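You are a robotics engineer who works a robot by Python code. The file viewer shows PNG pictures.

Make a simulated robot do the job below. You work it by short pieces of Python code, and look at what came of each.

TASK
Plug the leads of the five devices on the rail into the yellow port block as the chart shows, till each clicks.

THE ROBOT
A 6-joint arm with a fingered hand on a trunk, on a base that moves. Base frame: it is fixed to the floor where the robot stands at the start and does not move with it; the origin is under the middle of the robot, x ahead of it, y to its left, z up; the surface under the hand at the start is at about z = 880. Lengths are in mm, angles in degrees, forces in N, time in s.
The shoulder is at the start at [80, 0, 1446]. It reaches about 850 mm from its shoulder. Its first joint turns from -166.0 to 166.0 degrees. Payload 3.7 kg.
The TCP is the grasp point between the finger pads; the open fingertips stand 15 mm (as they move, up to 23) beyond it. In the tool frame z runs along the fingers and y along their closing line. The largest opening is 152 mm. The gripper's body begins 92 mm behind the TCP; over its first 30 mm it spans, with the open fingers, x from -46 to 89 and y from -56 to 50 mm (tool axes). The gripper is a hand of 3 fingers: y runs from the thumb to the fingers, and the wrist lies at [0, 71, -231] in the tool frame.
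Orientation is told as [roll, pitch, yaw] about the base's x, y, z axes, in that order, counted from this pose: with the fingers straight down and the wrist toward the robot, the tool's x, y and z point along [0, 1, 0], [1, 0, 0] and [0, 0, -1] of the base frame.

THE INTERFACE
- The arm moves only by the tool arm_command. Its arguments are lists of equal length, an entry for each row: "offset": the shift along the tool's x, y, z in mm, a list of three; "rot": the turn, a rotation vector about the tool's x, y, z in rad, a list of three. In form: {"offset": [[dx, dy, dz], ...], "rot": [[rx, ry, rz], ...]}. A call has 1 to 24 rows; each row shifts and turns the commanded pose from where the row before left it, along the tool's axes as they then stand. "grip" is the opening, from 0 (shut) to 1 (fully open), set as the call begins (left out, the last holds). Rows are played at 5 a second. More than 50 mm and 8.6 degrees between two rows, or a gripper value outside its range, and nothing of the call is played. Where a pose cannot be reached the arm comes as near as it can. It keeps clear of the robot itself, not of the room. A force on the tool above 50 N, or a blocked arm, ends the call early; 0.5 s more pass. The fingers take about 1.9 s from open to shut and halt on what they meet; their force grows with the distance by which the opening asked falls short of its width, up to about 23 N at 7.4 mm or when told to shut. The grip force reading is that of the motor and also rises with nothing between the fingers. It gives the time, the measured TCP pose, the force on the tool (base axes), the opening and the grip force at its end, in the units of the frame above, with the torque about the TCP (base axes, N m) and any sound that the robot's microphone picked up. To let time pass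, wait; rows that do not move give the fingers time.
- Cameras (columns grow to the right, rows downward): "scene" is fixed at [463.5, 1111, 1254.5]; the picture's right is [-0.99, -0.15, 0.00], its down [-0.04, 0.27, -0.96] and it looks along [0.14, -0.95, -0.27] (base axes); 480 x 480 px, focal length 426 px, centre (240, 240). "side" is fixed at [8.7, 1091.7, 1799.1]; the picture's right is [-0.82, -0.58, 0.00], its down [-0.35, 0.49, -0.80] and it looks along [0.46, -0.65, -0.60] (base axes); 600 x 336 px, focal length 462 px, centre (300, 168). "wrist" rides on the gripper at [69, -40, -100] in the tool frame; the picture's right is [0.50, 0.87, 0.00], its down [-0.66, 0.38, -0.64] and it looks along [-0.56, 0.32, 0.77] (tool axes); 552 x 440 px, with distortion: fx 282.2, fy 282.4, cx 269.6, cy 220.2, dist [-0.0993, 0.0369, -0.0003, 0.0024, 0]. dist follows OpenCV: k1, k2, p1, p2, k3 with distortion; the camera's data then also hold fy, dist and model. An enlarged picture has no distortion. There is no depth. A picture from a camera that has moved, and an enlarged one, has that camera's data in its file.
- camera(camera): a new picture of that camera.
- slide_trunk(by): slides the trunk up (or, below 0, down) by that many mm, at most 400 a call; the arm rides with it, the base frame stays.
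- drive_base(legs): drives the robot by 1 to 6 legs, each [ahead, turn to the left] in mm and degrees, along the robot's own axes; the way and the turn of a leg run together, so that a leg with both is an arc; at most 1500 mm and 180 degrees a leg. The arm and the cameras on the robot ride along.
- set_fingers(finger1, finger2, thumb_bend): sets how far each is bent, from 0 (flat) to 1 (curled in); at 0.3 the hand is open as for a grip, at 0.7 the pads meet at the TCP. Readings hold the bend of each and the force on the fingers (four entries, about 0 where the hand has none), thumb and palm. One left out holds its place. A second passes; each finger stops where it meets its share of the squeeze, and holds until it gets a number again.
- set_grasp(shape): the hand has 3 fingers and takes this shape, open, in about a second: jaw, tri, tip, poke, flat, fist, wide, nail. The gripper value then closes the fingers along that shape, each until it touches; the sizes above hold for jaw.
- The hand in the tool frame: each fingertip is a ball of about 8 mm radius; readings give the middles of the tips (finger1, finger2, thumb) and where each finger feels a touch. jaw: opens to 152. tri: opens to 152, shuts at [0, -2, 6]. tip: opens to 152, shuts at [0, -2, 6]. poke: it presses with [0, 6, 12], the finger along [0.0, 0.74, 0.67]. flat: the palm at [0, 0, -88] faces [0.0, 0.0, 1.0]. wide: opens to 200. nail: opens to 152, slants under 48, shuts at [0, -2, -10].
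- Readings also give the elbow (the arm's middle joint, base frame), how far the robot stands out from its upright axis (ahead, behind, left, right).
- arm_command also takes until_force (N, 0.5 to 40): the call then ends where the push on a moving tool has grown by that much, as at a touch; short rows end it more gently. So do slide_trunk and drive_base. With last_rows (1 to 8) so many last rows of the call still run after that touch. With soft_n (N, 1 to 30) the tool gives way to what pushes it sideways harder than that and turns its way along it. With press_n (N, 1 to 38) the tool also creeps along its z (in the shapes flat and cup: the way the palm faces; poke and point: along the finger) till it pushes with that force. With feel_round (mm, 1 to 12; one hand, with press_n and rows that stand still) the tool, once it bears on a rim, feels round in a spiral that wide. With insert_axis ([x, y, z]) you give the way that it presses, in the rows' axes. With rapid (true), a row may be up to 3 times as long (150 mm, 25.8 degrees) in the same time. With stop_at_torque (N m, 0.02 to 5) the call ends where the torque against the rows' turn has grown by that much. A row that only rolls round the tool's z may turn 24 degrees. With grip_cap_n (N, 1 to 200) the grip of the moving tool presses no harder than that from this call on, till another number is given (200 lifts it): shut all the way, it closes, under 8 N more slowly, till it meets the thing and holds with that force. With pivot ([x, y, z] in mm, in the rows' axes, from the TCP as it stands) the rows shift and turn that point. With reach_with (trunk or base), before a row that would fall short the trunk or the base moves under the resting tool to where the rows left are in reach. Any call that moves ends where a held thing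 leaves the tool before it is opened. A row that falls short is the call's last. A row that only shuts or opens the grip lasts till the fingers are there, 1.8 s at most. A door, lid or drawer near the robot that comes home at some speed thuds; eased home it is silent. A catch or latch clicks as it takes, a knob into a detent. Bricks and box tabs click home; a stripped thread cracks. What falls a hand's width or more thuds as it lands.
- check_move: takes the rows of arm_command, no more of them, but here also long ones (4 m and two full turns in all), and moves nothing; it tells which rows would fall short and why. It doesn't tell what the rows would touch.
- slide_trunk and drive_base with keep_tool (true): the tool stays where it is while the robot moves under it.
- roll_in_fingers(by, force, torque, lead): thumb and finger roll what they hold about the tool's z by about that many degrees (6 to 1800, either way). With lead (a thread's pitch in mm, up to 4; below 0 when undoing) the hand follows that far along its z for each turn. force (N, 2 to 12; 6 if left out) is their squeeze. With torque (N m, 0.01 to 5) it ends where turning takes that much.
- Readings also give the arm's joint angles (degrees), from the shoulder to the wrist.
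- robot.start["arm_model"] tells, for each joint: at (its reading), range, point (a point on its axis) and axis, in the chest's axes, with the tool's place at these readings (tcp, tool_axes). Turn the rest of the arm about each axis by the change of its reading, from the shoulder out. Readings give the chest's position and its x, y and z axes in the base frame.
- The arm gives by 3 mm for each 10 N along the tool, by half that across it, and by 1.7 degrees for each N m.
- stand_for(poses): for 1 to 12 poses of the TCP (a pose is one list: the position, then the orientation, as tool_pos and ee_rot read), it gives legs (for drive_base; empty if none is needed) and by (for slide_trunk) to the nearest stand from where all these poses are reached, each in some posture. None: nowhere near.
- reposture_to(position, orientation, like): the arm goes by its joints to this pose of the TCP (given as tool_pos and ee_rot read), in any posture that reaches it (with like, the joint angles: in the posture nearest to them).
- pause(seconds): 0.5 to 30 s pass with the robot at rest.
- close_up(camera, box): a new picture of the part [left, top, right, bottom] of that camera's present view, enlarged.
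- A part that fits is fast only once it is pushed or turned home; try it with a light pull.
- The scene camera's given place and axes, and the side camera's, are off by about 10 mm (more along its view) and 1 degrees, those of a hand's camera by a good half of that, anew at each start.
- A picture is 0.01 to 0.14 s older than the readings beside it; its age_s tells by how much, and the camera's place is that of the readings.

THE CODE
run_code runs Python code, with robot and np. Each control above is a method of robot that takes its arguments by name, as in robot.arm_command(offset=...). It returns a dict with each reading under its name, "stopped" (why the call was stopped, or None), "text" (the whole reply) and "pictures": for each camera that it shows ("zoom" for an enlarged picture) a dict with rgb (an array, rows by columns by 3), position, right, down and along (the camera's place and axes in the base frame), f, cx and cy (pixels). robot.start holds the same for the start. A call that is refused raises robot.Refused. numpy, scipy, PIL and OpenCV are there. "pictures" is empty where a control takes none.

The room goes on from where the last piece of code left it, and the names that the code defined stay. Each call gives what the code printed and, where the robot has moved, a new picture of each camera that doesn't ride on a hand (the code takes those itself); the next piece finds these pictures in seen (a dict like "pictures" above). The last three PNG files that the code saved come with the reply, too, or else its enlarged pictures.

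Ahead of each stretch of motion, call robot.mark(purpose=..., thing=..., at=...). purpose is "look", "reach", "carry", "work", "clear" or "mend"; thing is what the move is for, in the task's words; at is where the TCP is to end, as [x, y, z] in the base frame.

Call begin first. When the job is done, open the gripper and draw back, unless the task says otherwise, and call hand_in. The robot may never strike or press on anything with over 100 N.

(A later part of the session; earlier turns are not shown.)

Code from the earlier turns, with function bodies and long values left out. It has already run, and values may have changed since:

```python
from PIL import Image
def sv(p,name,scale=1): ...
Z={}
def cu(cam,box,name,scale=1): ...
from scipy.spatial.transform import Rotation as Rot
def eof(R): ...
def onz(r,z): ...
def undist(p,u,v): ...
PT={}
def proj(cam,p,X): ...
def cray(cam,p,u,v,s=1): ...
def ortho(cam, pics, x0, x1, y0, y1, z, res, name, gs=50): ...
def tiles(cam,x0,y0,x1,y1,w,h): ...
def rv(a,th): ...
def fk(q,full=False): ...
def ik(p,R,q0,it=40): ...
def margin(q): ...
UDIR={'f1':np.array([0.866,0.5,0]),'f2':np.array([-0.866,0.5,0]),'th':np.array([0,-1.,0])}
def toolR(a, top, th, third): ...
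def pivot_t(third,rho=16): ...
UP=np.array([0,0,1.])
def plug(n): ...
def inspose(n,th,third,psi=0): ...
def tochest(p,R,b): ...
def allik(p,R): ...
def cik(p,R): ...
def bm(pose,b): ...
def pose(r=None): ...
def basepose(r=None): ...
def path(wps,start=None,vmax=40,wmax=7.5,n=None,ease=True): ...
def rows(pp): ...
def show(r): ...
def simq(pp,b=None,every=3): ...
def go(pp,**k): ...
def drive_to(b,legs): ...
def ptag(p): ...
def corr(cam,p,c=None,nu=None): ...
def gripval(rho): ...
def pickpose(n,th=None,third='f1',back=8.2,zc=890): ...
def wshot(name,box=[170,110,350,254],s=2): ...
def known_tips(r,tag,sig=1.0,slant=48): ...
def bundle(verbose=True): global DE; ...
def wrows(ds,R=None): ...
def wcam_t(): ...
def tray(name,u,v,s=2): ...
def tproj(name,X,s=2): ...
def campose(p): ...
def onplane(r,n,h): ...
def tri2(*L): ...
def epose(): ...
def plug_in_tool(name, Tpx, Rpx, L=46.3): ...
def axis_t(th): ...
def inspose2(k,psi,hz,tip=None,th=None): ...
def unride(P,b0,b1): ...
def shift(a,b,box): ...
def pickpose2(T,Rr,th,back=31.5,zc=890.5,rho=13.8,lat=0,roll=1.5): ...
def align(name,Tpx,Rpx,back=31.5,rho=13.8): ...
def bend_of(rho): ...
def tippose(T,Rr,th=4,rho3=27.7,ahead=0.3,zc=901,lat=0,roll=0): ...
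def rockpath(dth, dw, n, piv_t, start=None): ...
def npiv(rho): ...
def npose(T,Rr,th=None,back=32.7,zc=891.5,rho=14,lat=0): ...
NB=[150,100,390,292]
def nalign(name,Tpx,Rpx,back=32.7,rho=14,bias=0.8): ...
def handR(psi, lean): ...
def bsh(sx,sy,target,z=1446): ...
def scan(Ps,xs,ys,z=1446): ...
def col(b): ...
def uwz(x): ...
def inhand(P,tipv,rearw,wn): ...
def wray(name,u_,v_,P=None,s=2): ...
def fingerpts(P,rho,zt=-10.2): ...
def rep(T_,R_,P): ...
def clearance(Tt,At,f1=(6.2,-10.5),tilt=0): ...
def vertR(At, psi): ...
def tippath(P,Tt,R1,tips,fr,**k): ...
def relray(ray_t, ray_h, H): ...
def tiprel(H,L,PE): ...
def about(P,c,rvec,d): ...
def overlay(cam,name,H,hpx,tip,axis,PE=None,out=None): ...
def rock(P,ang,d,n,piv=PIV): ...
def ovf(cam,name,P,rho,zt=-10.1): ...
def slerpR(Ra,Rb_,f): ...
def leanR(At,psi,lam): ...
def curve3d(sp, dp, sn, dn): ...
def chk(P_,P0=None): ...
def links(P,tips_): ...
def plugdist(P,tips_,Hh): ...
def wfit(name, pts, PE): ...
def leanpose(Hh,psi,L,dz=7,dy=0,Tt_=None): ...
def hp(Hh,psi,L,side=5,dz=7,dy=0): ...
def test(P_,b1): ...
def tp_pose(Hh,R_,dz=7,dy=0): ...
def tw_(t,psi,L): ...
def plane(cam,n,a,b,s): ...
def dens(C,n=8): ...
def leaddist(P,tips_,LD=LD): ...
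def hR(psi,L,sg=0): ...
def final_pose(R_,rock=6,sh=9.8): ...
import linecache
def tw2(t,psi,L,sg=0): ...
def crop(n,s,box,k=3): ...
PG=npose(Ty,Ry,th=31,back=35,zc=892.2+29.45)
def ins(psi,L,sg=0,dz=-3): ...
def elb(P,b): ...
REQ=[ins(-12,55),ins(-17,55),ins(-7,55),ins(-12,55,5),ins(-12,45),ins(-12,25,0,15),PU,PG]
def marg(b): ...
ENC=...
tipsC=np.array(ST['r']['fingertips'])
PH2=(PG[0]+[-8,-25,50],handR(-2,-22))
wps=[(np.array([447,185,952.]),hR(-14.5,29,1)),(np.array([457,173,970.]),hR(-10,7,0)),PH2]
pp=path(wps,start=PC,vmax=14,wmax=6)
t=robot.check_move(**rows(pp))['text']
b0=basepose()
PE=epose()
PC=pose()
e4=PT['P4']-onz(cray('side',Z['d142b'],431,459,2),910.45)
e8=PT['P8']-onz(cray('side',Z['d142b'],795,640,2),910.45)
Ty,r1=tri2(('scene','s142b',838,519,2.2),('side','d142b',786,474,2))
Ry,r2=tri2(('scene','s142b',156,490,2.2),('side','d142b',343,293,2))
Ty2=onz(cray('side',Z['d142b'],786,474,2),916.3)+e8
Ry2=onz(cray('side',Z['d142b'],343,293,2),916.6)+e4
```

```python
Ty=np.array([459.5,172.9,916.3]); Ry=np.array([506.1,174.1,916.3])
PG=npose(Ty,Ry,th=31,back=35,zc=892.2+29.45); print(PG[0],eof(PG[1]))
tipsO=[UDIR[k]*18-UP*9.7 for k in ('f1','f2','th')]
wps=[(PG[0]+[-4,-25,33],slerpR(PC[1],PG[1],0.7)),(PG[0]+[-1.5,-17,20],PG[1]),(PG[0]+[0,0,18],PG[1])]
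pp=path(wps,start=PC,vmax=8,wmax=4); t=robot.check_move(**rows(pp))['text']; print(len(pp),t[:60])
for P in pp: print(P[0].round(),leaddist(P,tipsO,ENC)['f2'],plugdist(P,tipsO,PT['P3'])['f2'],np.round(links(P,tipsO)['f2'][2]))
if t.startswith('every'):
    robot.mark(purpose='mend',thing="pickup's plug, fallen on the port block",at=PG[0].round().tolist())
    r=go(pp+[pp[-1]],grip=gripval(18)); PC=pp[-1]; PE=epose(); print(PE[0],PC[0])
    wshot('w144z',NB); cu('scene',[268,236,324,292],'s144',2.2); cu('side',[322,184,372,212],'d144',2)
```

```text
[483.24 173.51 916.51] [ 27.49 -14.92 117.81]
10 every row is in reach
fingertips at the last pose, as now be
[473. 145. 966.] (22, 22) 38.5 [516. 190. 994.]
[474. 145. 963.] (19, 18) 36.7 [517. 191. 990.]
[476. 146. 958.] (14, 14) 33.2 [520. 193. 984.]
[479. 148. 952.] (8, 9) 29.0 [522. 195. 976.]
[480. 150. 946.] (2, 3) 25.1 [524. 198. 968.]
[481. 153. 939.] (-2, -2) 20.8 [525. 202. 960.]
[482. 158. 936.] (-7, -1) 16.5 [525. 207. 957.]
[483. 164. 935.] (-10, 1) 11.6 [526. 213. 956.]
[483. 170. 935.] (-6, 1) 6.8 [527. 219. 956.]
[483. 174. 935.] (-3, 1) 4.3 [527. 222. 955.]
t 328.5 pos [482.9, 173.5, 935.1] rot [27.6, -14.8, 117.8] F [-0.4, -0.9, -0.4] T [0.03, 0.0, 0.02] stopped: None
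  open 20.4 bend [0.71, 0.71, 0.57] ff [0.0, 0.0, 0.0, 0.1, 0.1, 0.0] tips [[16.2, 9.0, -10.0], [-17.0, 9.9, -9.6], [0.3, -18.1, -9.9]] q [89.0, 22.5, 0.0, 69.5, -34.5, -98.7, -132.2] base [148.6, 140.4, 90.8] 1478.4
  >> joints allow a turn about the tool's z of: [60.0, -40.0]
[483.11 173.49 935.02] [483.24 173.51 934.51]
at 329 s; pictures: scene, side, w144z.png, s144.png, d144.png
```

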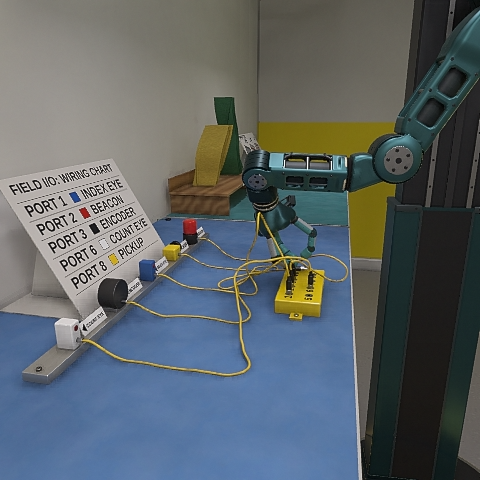

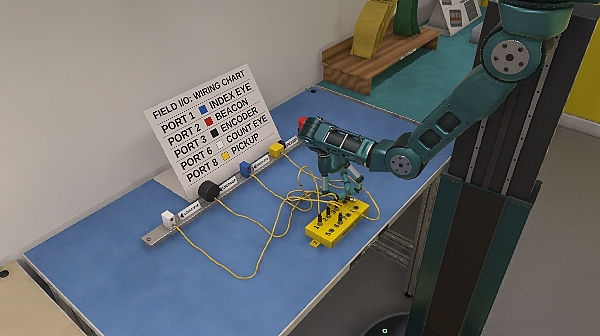

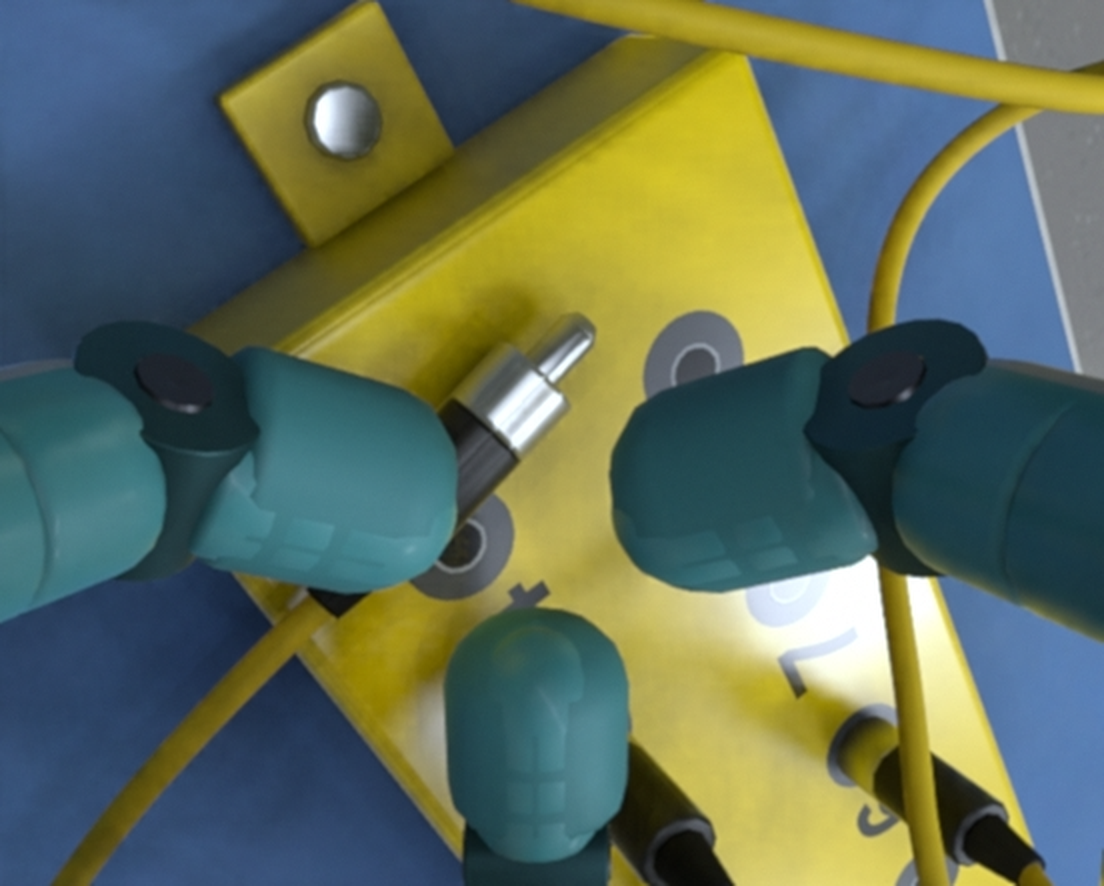

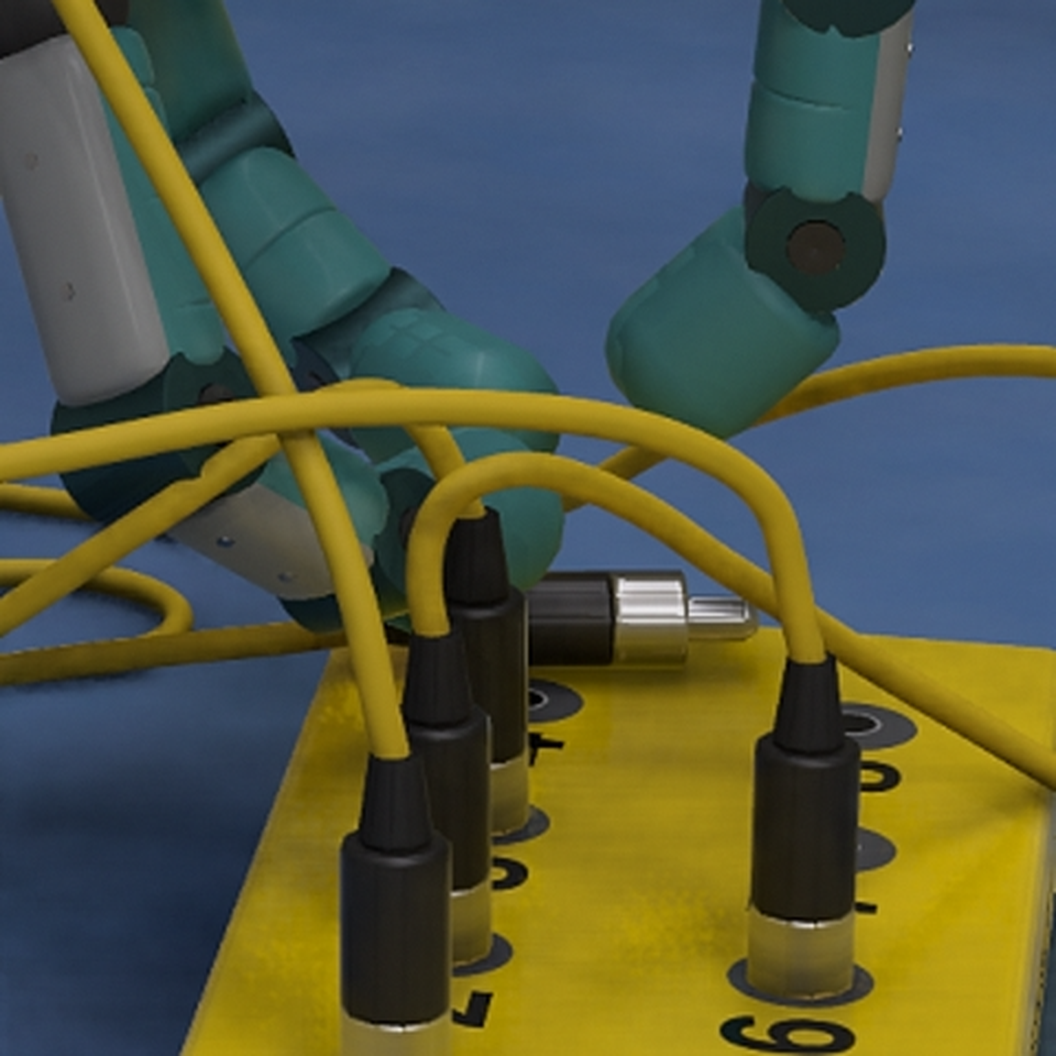

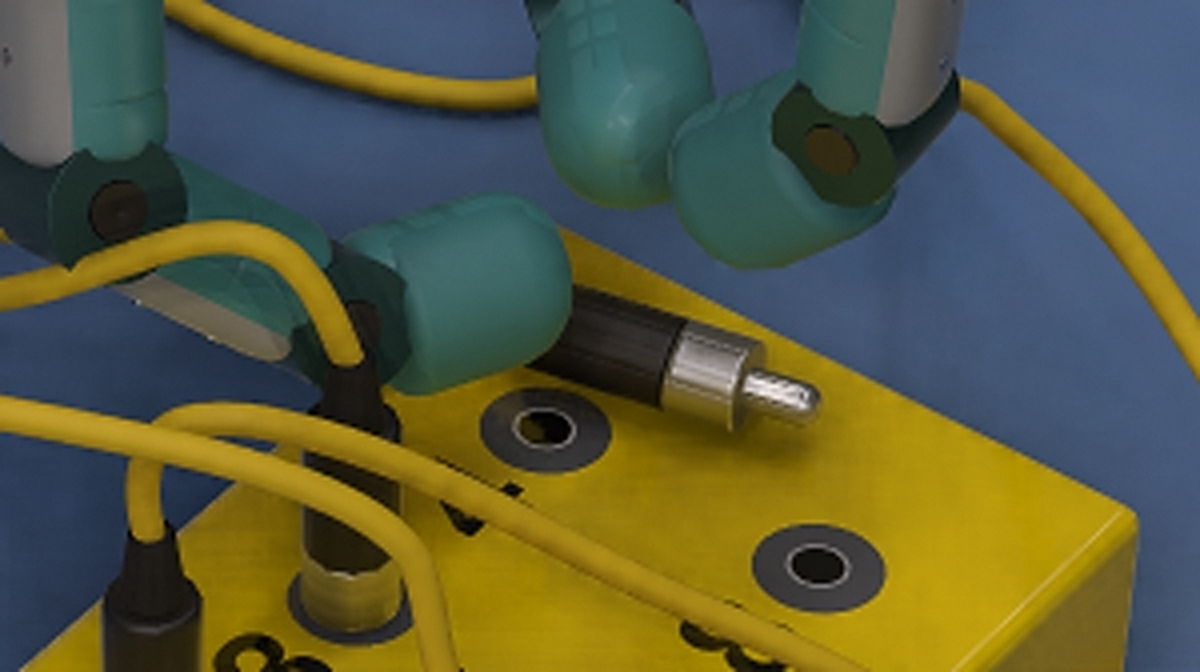

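```python
PW=wfit('w144z',[('P8',(695,367)),('P4',(461,543)),('P7',(785,590))],PE)
cor=PE[1]@np.array([0.6,1.04,0]); print(cor); cor[2]=0
f=lambda px,z,P:onz(wray('w144z',*px,P),z)+cor
for P in (PE,PW):
    tw=f((586,321),916.3,P); rw=f((322,600),916.4,P); Pq=npose(tw,rw,th=31,back=35,zc=892.2+29.45); print(tw,rw,np.linalg.norm(tw-rw),'move',Pq[0]-P[0],eof(Pq[1]))
# the fingers' own middle, seen by the fixed cameras
print(tri2(('scene','s144',815,247,2.2),('side','d144',831,151,2)))
for n,px in (('w115z',None),('w116z',None),('w117z',None),('w132z',None),('w133z',None)): pass
W=Image.new('RGB',(1500,1000))
for i,n in enumerate(('w115z','w116z','w117z','w131z','w132z','w133z')):
    W.paste(crop(n,2,(280,260,780,760),1),((i%3)*500,(i//3)*500))
W.save('c1.png')
```

```text
shift [ 0.4  -0.77  0.59] res [-0.9  3.4 -2.2  3.2  3.6 -7.7]
[-0.91  0.58  0.53]
[461.15 167.95 916.3 ] [506.84 174.27 916.4 ] 46.12811992894852 move [  1.57  -2.28 -18.51] [ 27.49 -14.92 124.21]
[461.36 167.48 916.3 ] [507.26 173.83 916.4 ] 46.33213961649504 move [  1.38  -1.99 -19.1 ] [ 27.49 -14.92 124.21]
(array([457.32, 180.68, 968.41]), [np.float64(0.014115004655560731), np.float64(0.01411500465542346)])
at 329 s; pictures: c1.png
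```

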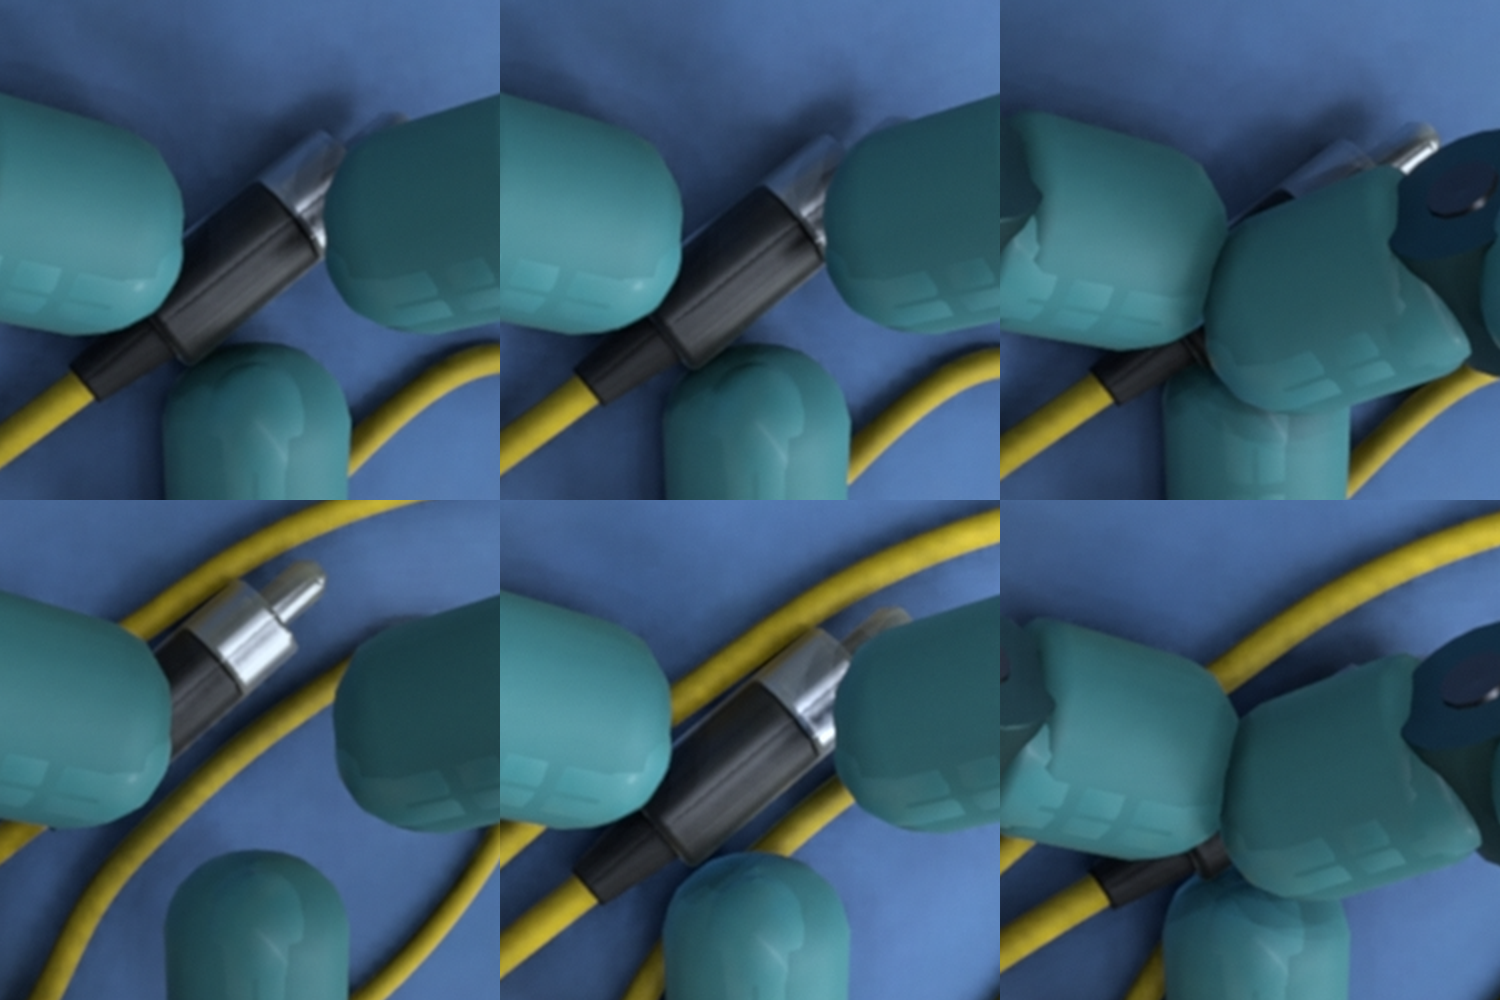

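```python
e8=PT['P8']-onz(cray('side',Z['d144'],818,566,2),910.45); e4=PT['P4']-onz(cray('side',Z['d144'],545,428,2),910.45); print(e8,e4)
ts=onz(cray('side',Z['d144'],817,403,2),916.3)+e8; js=onz(cray('side',Z['d144'],683,364,2),916.3)+e8; print(ts,js, tri2(('scene','s144',756,618,2.2),('side','d144',817,403,2)))
PW=wfit('w144z',[('P8',(695,367)),('P4',(461,543))],PE)
for P in (PE,PW):
    tw=f((586,321),916.3,P); rw=f((322,600),916.4,P); Pq=npose(tw,rw,th=31,back=35,zc=892.2+29.45); print(tw,rw,np.linalg.norm(tw-rw),'move',Pq[0]-P[0],eof(Pq[1]))
tw=f((586,321),916.3,PE); rw=f((322,600),916.4,PE); Pq=npose(tw,rw,th=31,back=35,zc=892.2+29.45)
print(plugdist(Pq,tipsO,PT['P3']),np.round(links(Pq,tipsO)['f2']),np.round(links(Pq,tipsO)['th']))
print(tproj('w144z',(np.array([tw,rw])-cor-Pq[0])@Pq[1])-[280,260])
```

```text
[-0.09 -0.14 -0.  ] [ 0.06 -0.02  0.  ]
[462.81 166.12 916.3 ] [479.72 169.26 916.3 ] (array([462.49, 166.73, 916.5 ]), [np.float64(0.29469966166075834), np.float64(0.29469966166054995)])
shift [ 0.93 -0.81  1.05] res [ 0.3  0.4 -0.3 -0.4]
[461.15 167.95 916.3 ] [506.84 174.27 916.4 ] 46.12811992894852 move [  1.57  -2.28 -18.51] [ 27.49 -14.92 124.21]
[461.75 167.67 916.3 ] [507.8  174.04 916.4 ] 46.49152373072973 move [  1.24  -1.75 -19.56] [ 27.49 -14.92 124.21]
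{'f1': np.float64(40.6), 'f2': np.float64(2.5), 'th': np.float64(49.8)} [[495. 188. 920.]
 [503. 207. 918.]
 [522. 225. 937.]
 [543. 219. 980.]] [[499. 158. 920.]
 [512. 142. 918.]
 [535. 130. 937.]
 [554. 141. 980.]]
[[416.78 118.7 ]
 [102.35 396.45]]
at 329 s; pictures: none, as the robot has not moved
```

```python
dd=np.array([1.5,-2.1,-18.8]); yaw=6.6
fr=np.cumsum([0.06,0.14,0.2,0.2,0.16,0.12,0.07,0.05]); fx=np.cumsum([0.25,0.35,0.25,0.15,0,0,0,0])
pp=[PC]+[(PC[0]+[dd[0]*a_,dd[1]*a_,dd[2]*b_],Rot.from_rotvec(UP*np.radians(yaw*a_)).as_matrix()@PC[1]) for a_,b_ in zip(fx,fr)]
pp+= [pp[-1]]*2
r=go(pp,until_force=7); PC=pp[-1]; PE=epose(); print(PE[0],PC[0],eof(PE[1]))
wshot('w145z',NB); cu('scene',[268,240,318,290],'s145',2.2); cu('side',[326,188,366,210],'d145',2)
```

```text
t 330.8 pos [485.7, 171.0, 915.9] rot [27.3, -14.9, 124.6] F [-0.1, 0.1, 1.0] T [0.06, -0.01, -0.02] stopped: None
  open 20.2 bend [0.71, 0.71, 0.57] ff [0.0, 0.2, 0.1, 0.0, 0.1, 0.1] tips [[16.2, 9.0, -10.0], [-17.0, 9.9, -9.6], [0.3, -18.1, -9.9]] q [88.1, 21.6, 0.0, 67.0, -34.4, -92.6, -135.2] base [148.6, 140.4, 90.8] 1478.4
  >> mean force: [0.38, -0.43, 1.14]
  >> joints allow a turn about the tool's z of: [50.0, -30.0]
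[484.88 171.1  916.38] [484.74 171.41 915.71] [ 27.31 -14.92 124.6 ]
at 331 s; pictures: scene, side, w145z.png, s145.png, d145.png
```

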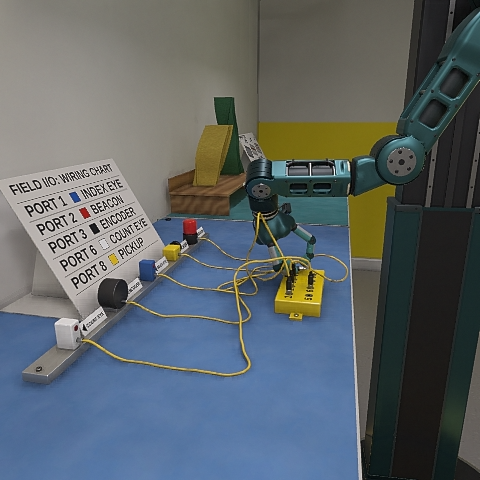

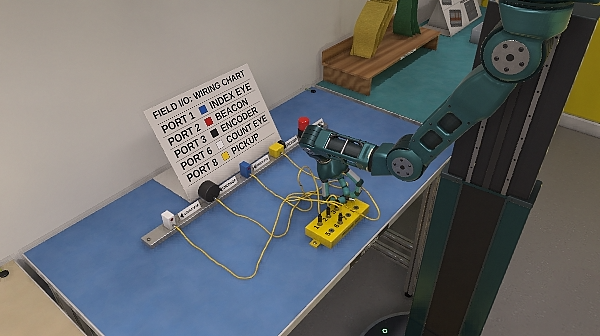

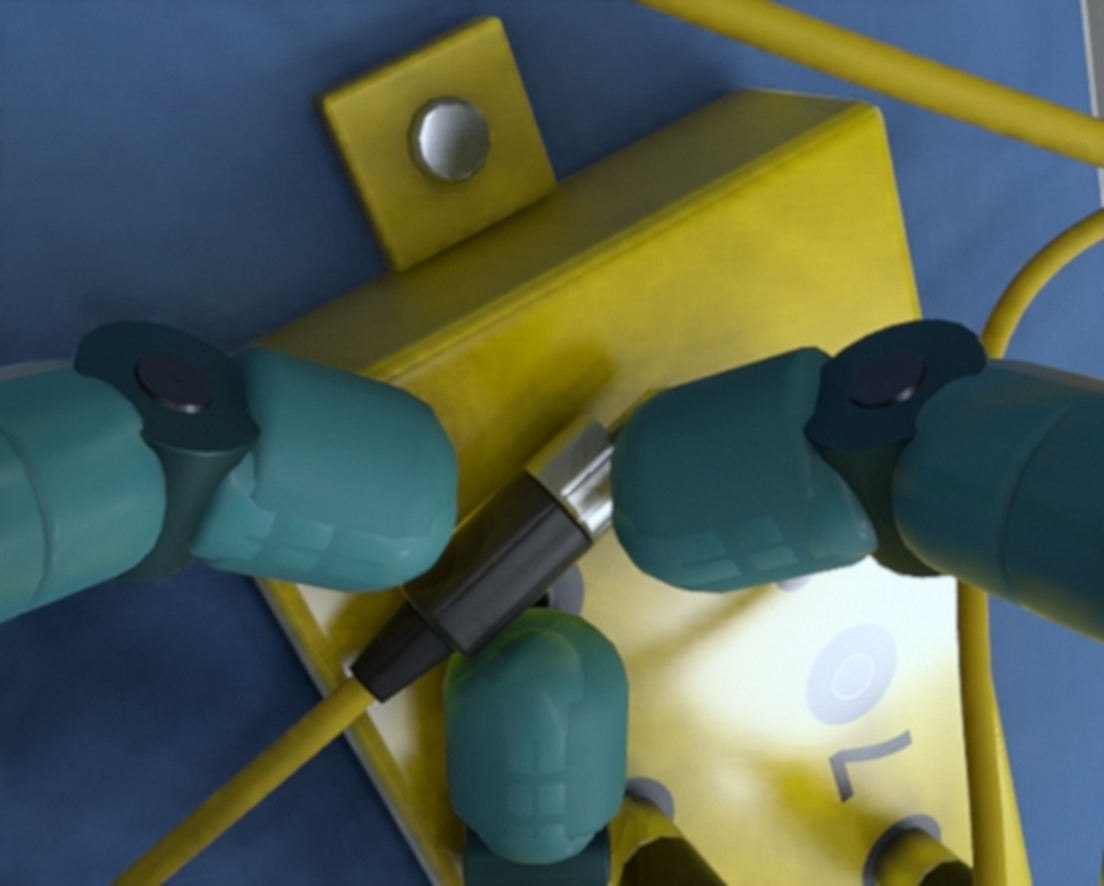

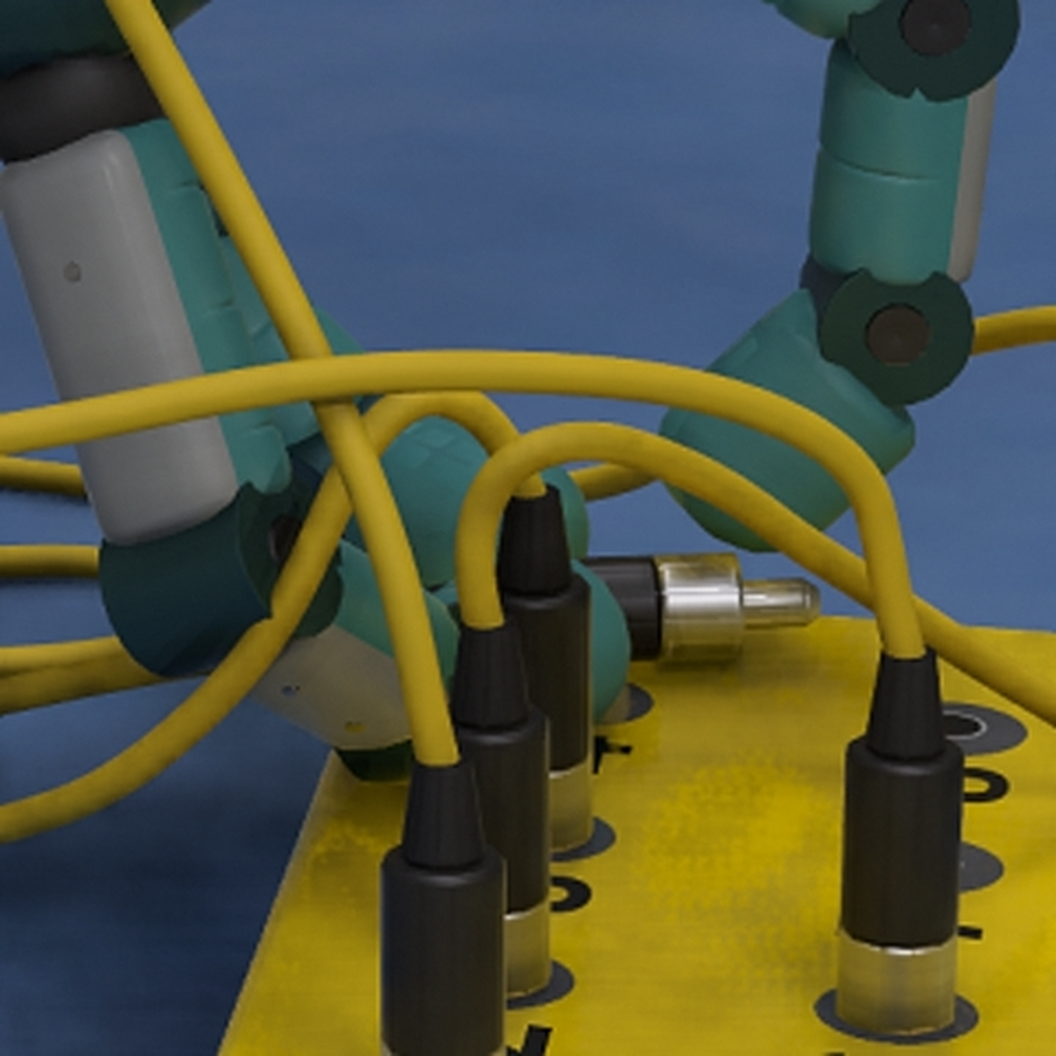

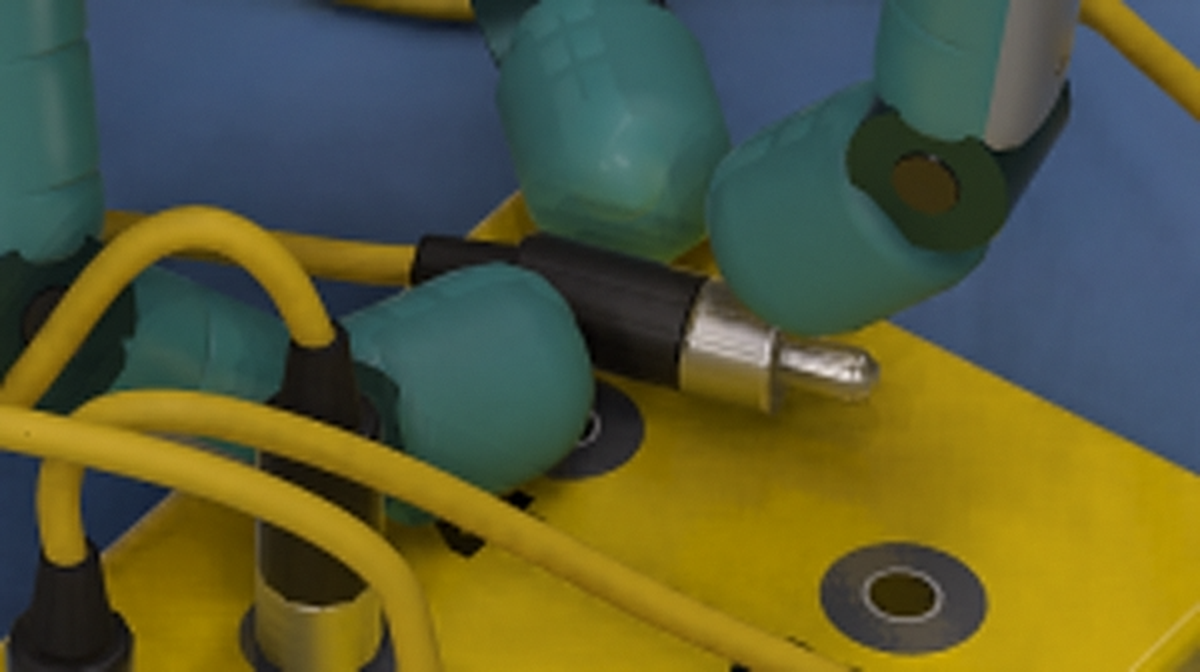

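```python
e8=PT['P8']-onz(cray('side',Z['d145'],903,594,2),910.45); print(e8)
ts=onz(cray('side',Z['d145'],874,376,2),916.4)+e8; rs_=onz(cray('side',Z['d145'],426,264,2),916.3)+e8; print(ts,rs_,np.linalg.norm(ts-rs_),np.degrees(np.arctan2(*(rs_-ts)[1::-1])), tri2(('scene','s145',822,601,2.2),('side','d145',874,376,2)))
cor=PE[1]@np.array([0.6,1.04,0]); cor[2]=0
f=lambda px,z,P:onz(wray('w145z',*px,P),z)+cor
rw=f((368,686),916.3,PE); jw=f((556,508),916.3,PE); a_=(jw-rw)/np.linalg.norm(jw-rw); tw=rw+a_*46.5; print(tw,rw,np.linalg.norm(jw-rw),np.degrees(np.arctan2(*(rw-tw)[1::-1])))
Pq=npose(tw,rw,th=31,back=35,zc=892.2+29.45); print('move',Pq[0]-PE[0],eof(Pq[1]))
# same numbers for the count eye's good grasp, from its picture just before closing
Rw_=PG[1]; Pw_=(np.array([0,0,916.0]),PG[1])
g=lambda n,px:onz(wray(n,*px,Pw_),916.3)
for n,a1,a2 in (('w116z',(372,648),(569,484)),('w132z',(368,648),(570,480)),('w145z',(368,686),(556,508))):
    r0,j0=g(n,a1),g(n,a2); print(n,r0.round(1),j0.round(1),np.degrees(np.arctan2(*(r0-j0)[1::-1])).round(1))
```

```text
[-0.02 -0.17 -0.  ]
[466.   165.95 916.4 ] [510.25 176.69 916.3 ] 45.53237207153924 13.64205630269445 (array([465.19, 167.43, 917.39]), [np.float64(0.3027632099764598), np.float64(0.3027632099762537)])
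[464.27 167.63 916.3 ] [509.95 176.29 916.3 ] 27.947378535356517 10.729856186491908
move [2.72 0.95 0.14] [ 27.49 -14.92 127.06]
w116z [ 23.4  -2.  916.3] [ -4.1  -1.8 916.3] -0.4
w132z [ 23.7  -2.3 916.3] [ -4.4  -2.2 916.3] -0.4
w145z [ 26.4   1.3 916.3] [ -1.4  -0.6 916.3] 3.9
at 331 s; pictures: none, as the robot has not moved
```

```python
dd=np.array([2.6,1.6,-1.1]); yaw=3.2
pp=[PC]+[(PC[0]+[dd[0]*a_,dd[1]*a_,dd[2]*b_],Rot.from_rotvec(UP*np.radians(yaw*a_)).as_matrix()@PC[1]) for a_,b_ in zip([0.35,0.8,1,1,1,1],[-0.2,-0.1,0.4,1,1,1])]
r=go(pp); PC=pp[-1]; PE=epose(); print(PE[0],PC[0],eof(PE[1]))
wshot('w146z',NB); cu('side',[326,188,366,210],'d146',2)
```

```text
t 332.0 pos [487.0, 171.3, 915.5] rot [27.2, -15.0, 127.9] F [-1.1, -1.3, 3.2] T [0.15, -0.06, -0.02] stopped: None
  open 20.3 bend [0.71, 0.71, 0.57] ff [0.0, 1.9, 0.0, 0.0, 0.2, 0.0] tips [[16.2, 9.0, -10.0], [-15.2, 9.1, -10.0], [0.3, -18.1, -9.9]] q [87.4, 21.5, 0.0, 67.1, -34.3, -91.2, -137.3] base [148.6, 140.4, 90.8] 1478.4
  >> mean force: [-0.42, -0.75, 2.54]
  >> touch: [-, [-38.8, 18.0, -7.5], -]
  >> joints allow a turn about the tool's z of: [50.0, -30.0]
[486.94 172.37 915.41] [487.34 173.01 914.61] [ 27.24 -15.12 127.8 ]
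at 332 s; pictures: scene, side, w146z.png, d146.png
```

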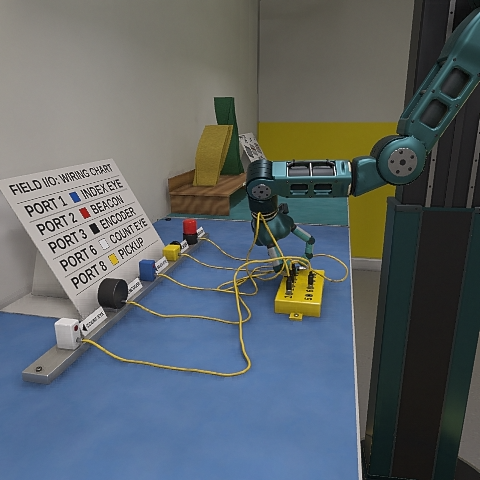

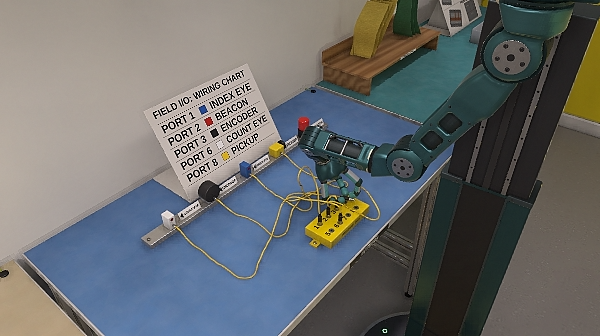

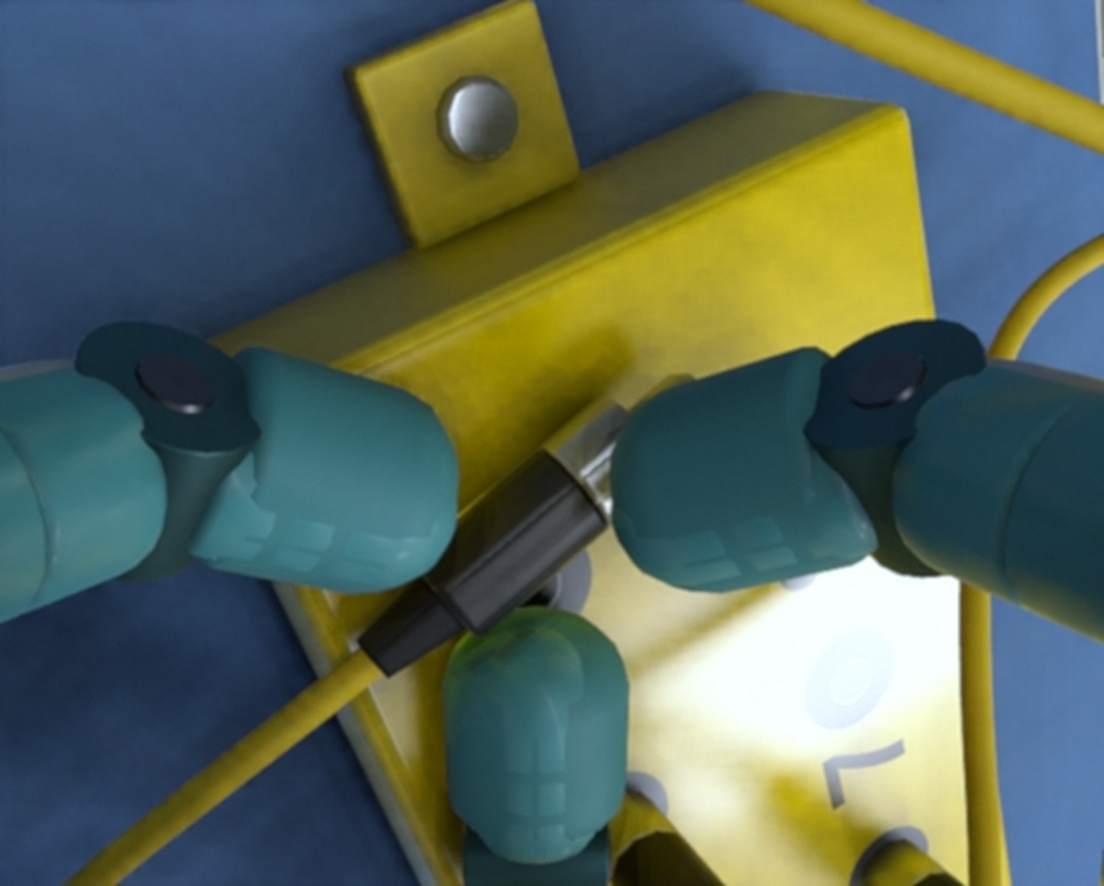

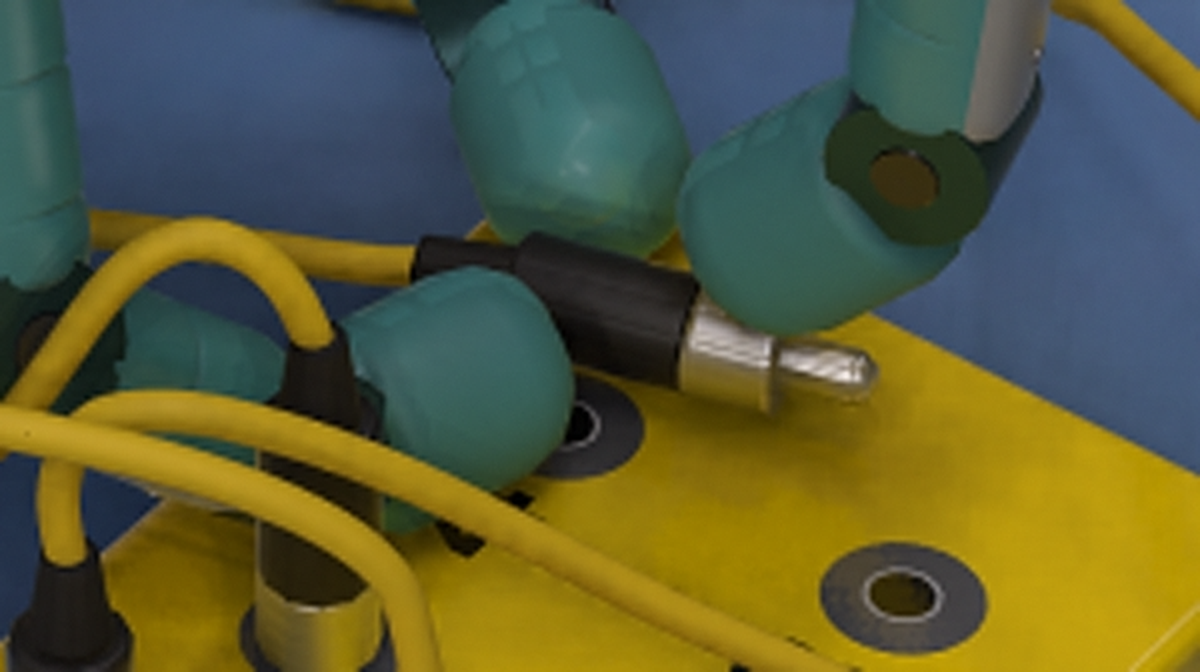

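```python
ds=[[0,0.3,-0.5],[0,0.2,-0.4],[0,0,-0.3],[0,0,0],[0,0,0]]
r=show(robot.arm_command(**wrows(ds,PC[1]),grip=0,grip_cap_n=10))
PC=(PC[0]+np.sum(ds,0),PC[1]); PE=epose(); print(PE[0])
wshot('w147z',NB); cu('side',[326,188,366,210],'d147',2)
```

```text
t 333.4 pos [489.2, 174.5, 915.1] rot [27.1, -15.3, 127.9] F [0.2, 0.4, 6.2] T [0.22, -0.08, 0.02] stopped: None
  open 8.3 bend [0.78, 0.72, 0.6] ff [4.3, 13.5, 0.1, 0.1, 9.8, 0.0] tips [[4.1, 1.6, -14.8], [-12.2, 6.7, -9.4], [0.0, -12.7, -9.6]] q [87.3, 21.6, 0.0, 66.8, -34.2, -91.1, -137.0] base [148.6, 140.4, 90.8] 1476.5
  >> mean force: [0.43, 0.65, 5.38]
  >> touch: [[-1.3, -0.7, -8.9], [-10.6, 0.3, -3.8], [-4.0, -8.1, -4.1]]
  >> joints allow a turn about the tool's z of: [50.0, -30.0]
[489.   174.2  915.54]
at 333 s; pictures: scene, side, w147z.png, d147.png
```

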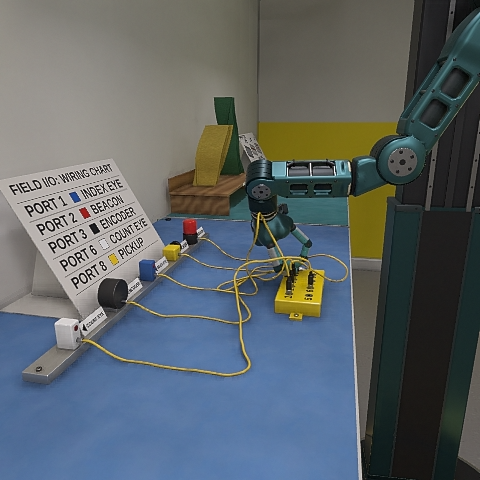

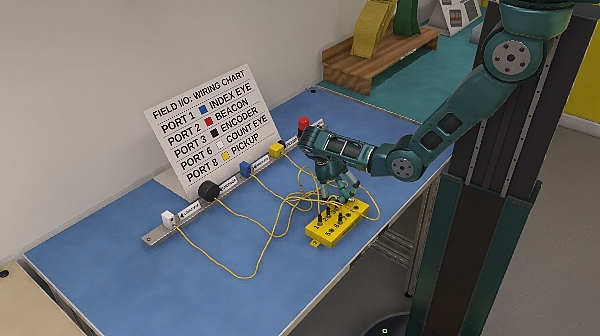

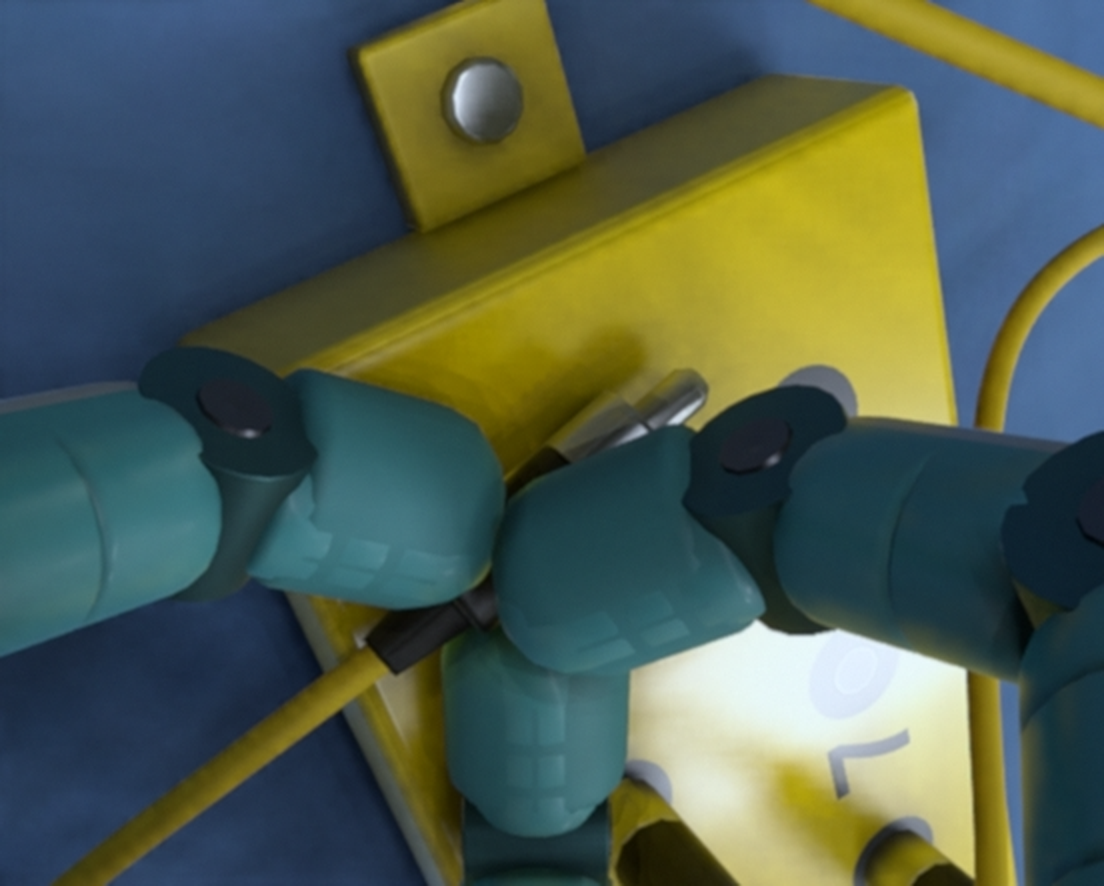

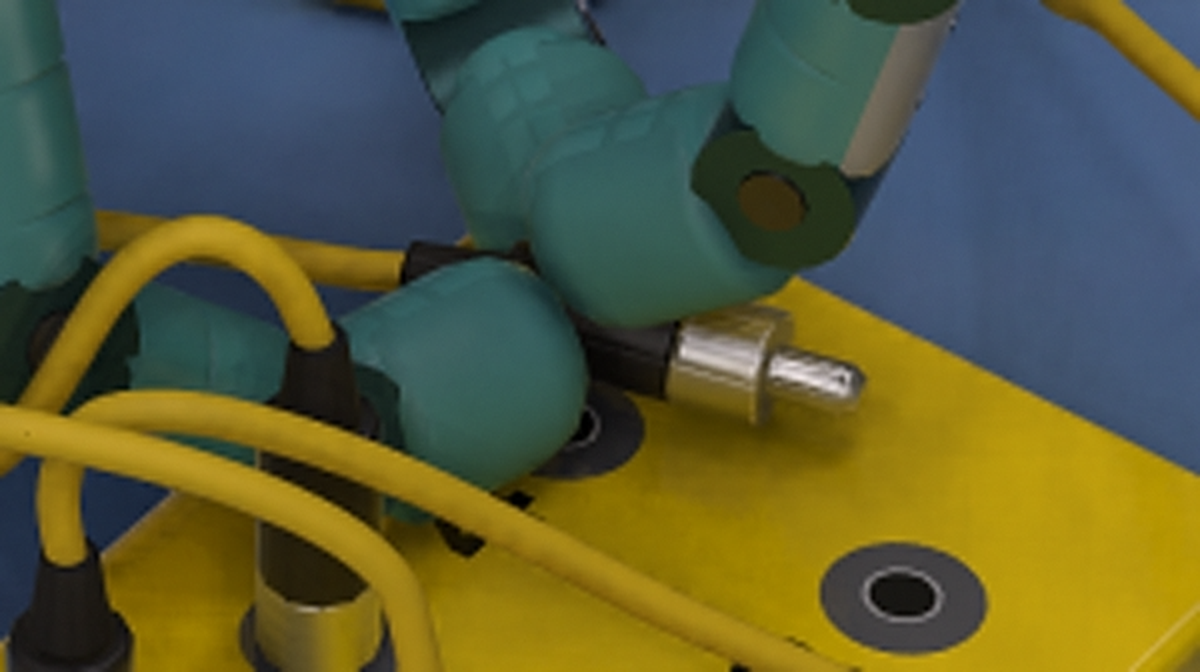

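```python
robot.mark(purpose='carry',thing="pickup's plug",at=[485,164,937])
ds=[[0,0,1.2],[0,0,1.5],[0,0,2],[-0.2,-0.6,3],[-0.6,-1.6,4],[-1,-2.6,5],[-1,-2.6,4],[-0.5,-1.4,2],[0,0,0],[0,0,0]]
r=show(robot.arm_command(**wrows(ds,PC[1])))
PC=(PC[0]+np.sum(ds,0),PC[1]); PE=epose(); print(PE[0])
wshot('w148z',NB); cu('scene',[270,236,320,286],'s148',2.2); cu('side',[326,182,372,208],'d148',2)
```

```text
t 335.5 pos [483.4, 164.6, 936.2] rot [27.5, -15.0, 127.5] F [0.0, 0.4, 0.8] T [-0.06, 0.02, -0.03] stopped: None
  open 5.8 bend [0.78, 0.72, 0.6] ff [2.3, 8.1, 0.0, 0.0, 9.4, 0.0] tips [[4.1, 1.6, -14.8], [-12.1, 6.9, -8.7], [-0.1, -13.3, -8.9]] q [88.4, 20.3, 0.0, 73.2, -34.7, -94.9, -140.9] base [148.6, 140.4, 90.8] 1477.6
  >> mean force: [0.26, -0.22, -0.18]
  >> touch: [[-1.7, -1.9, -7.6], [-10.2, 1.0, -4.6], [-3.9, -7.8, -4.0]]
  >> joints allow a turn about the tool's z of: [70.0, -30.0]
[484.12 165.19 936.38]
at 336 s; pictures: scene, side, w148z.png, s148.png, d148.png
```

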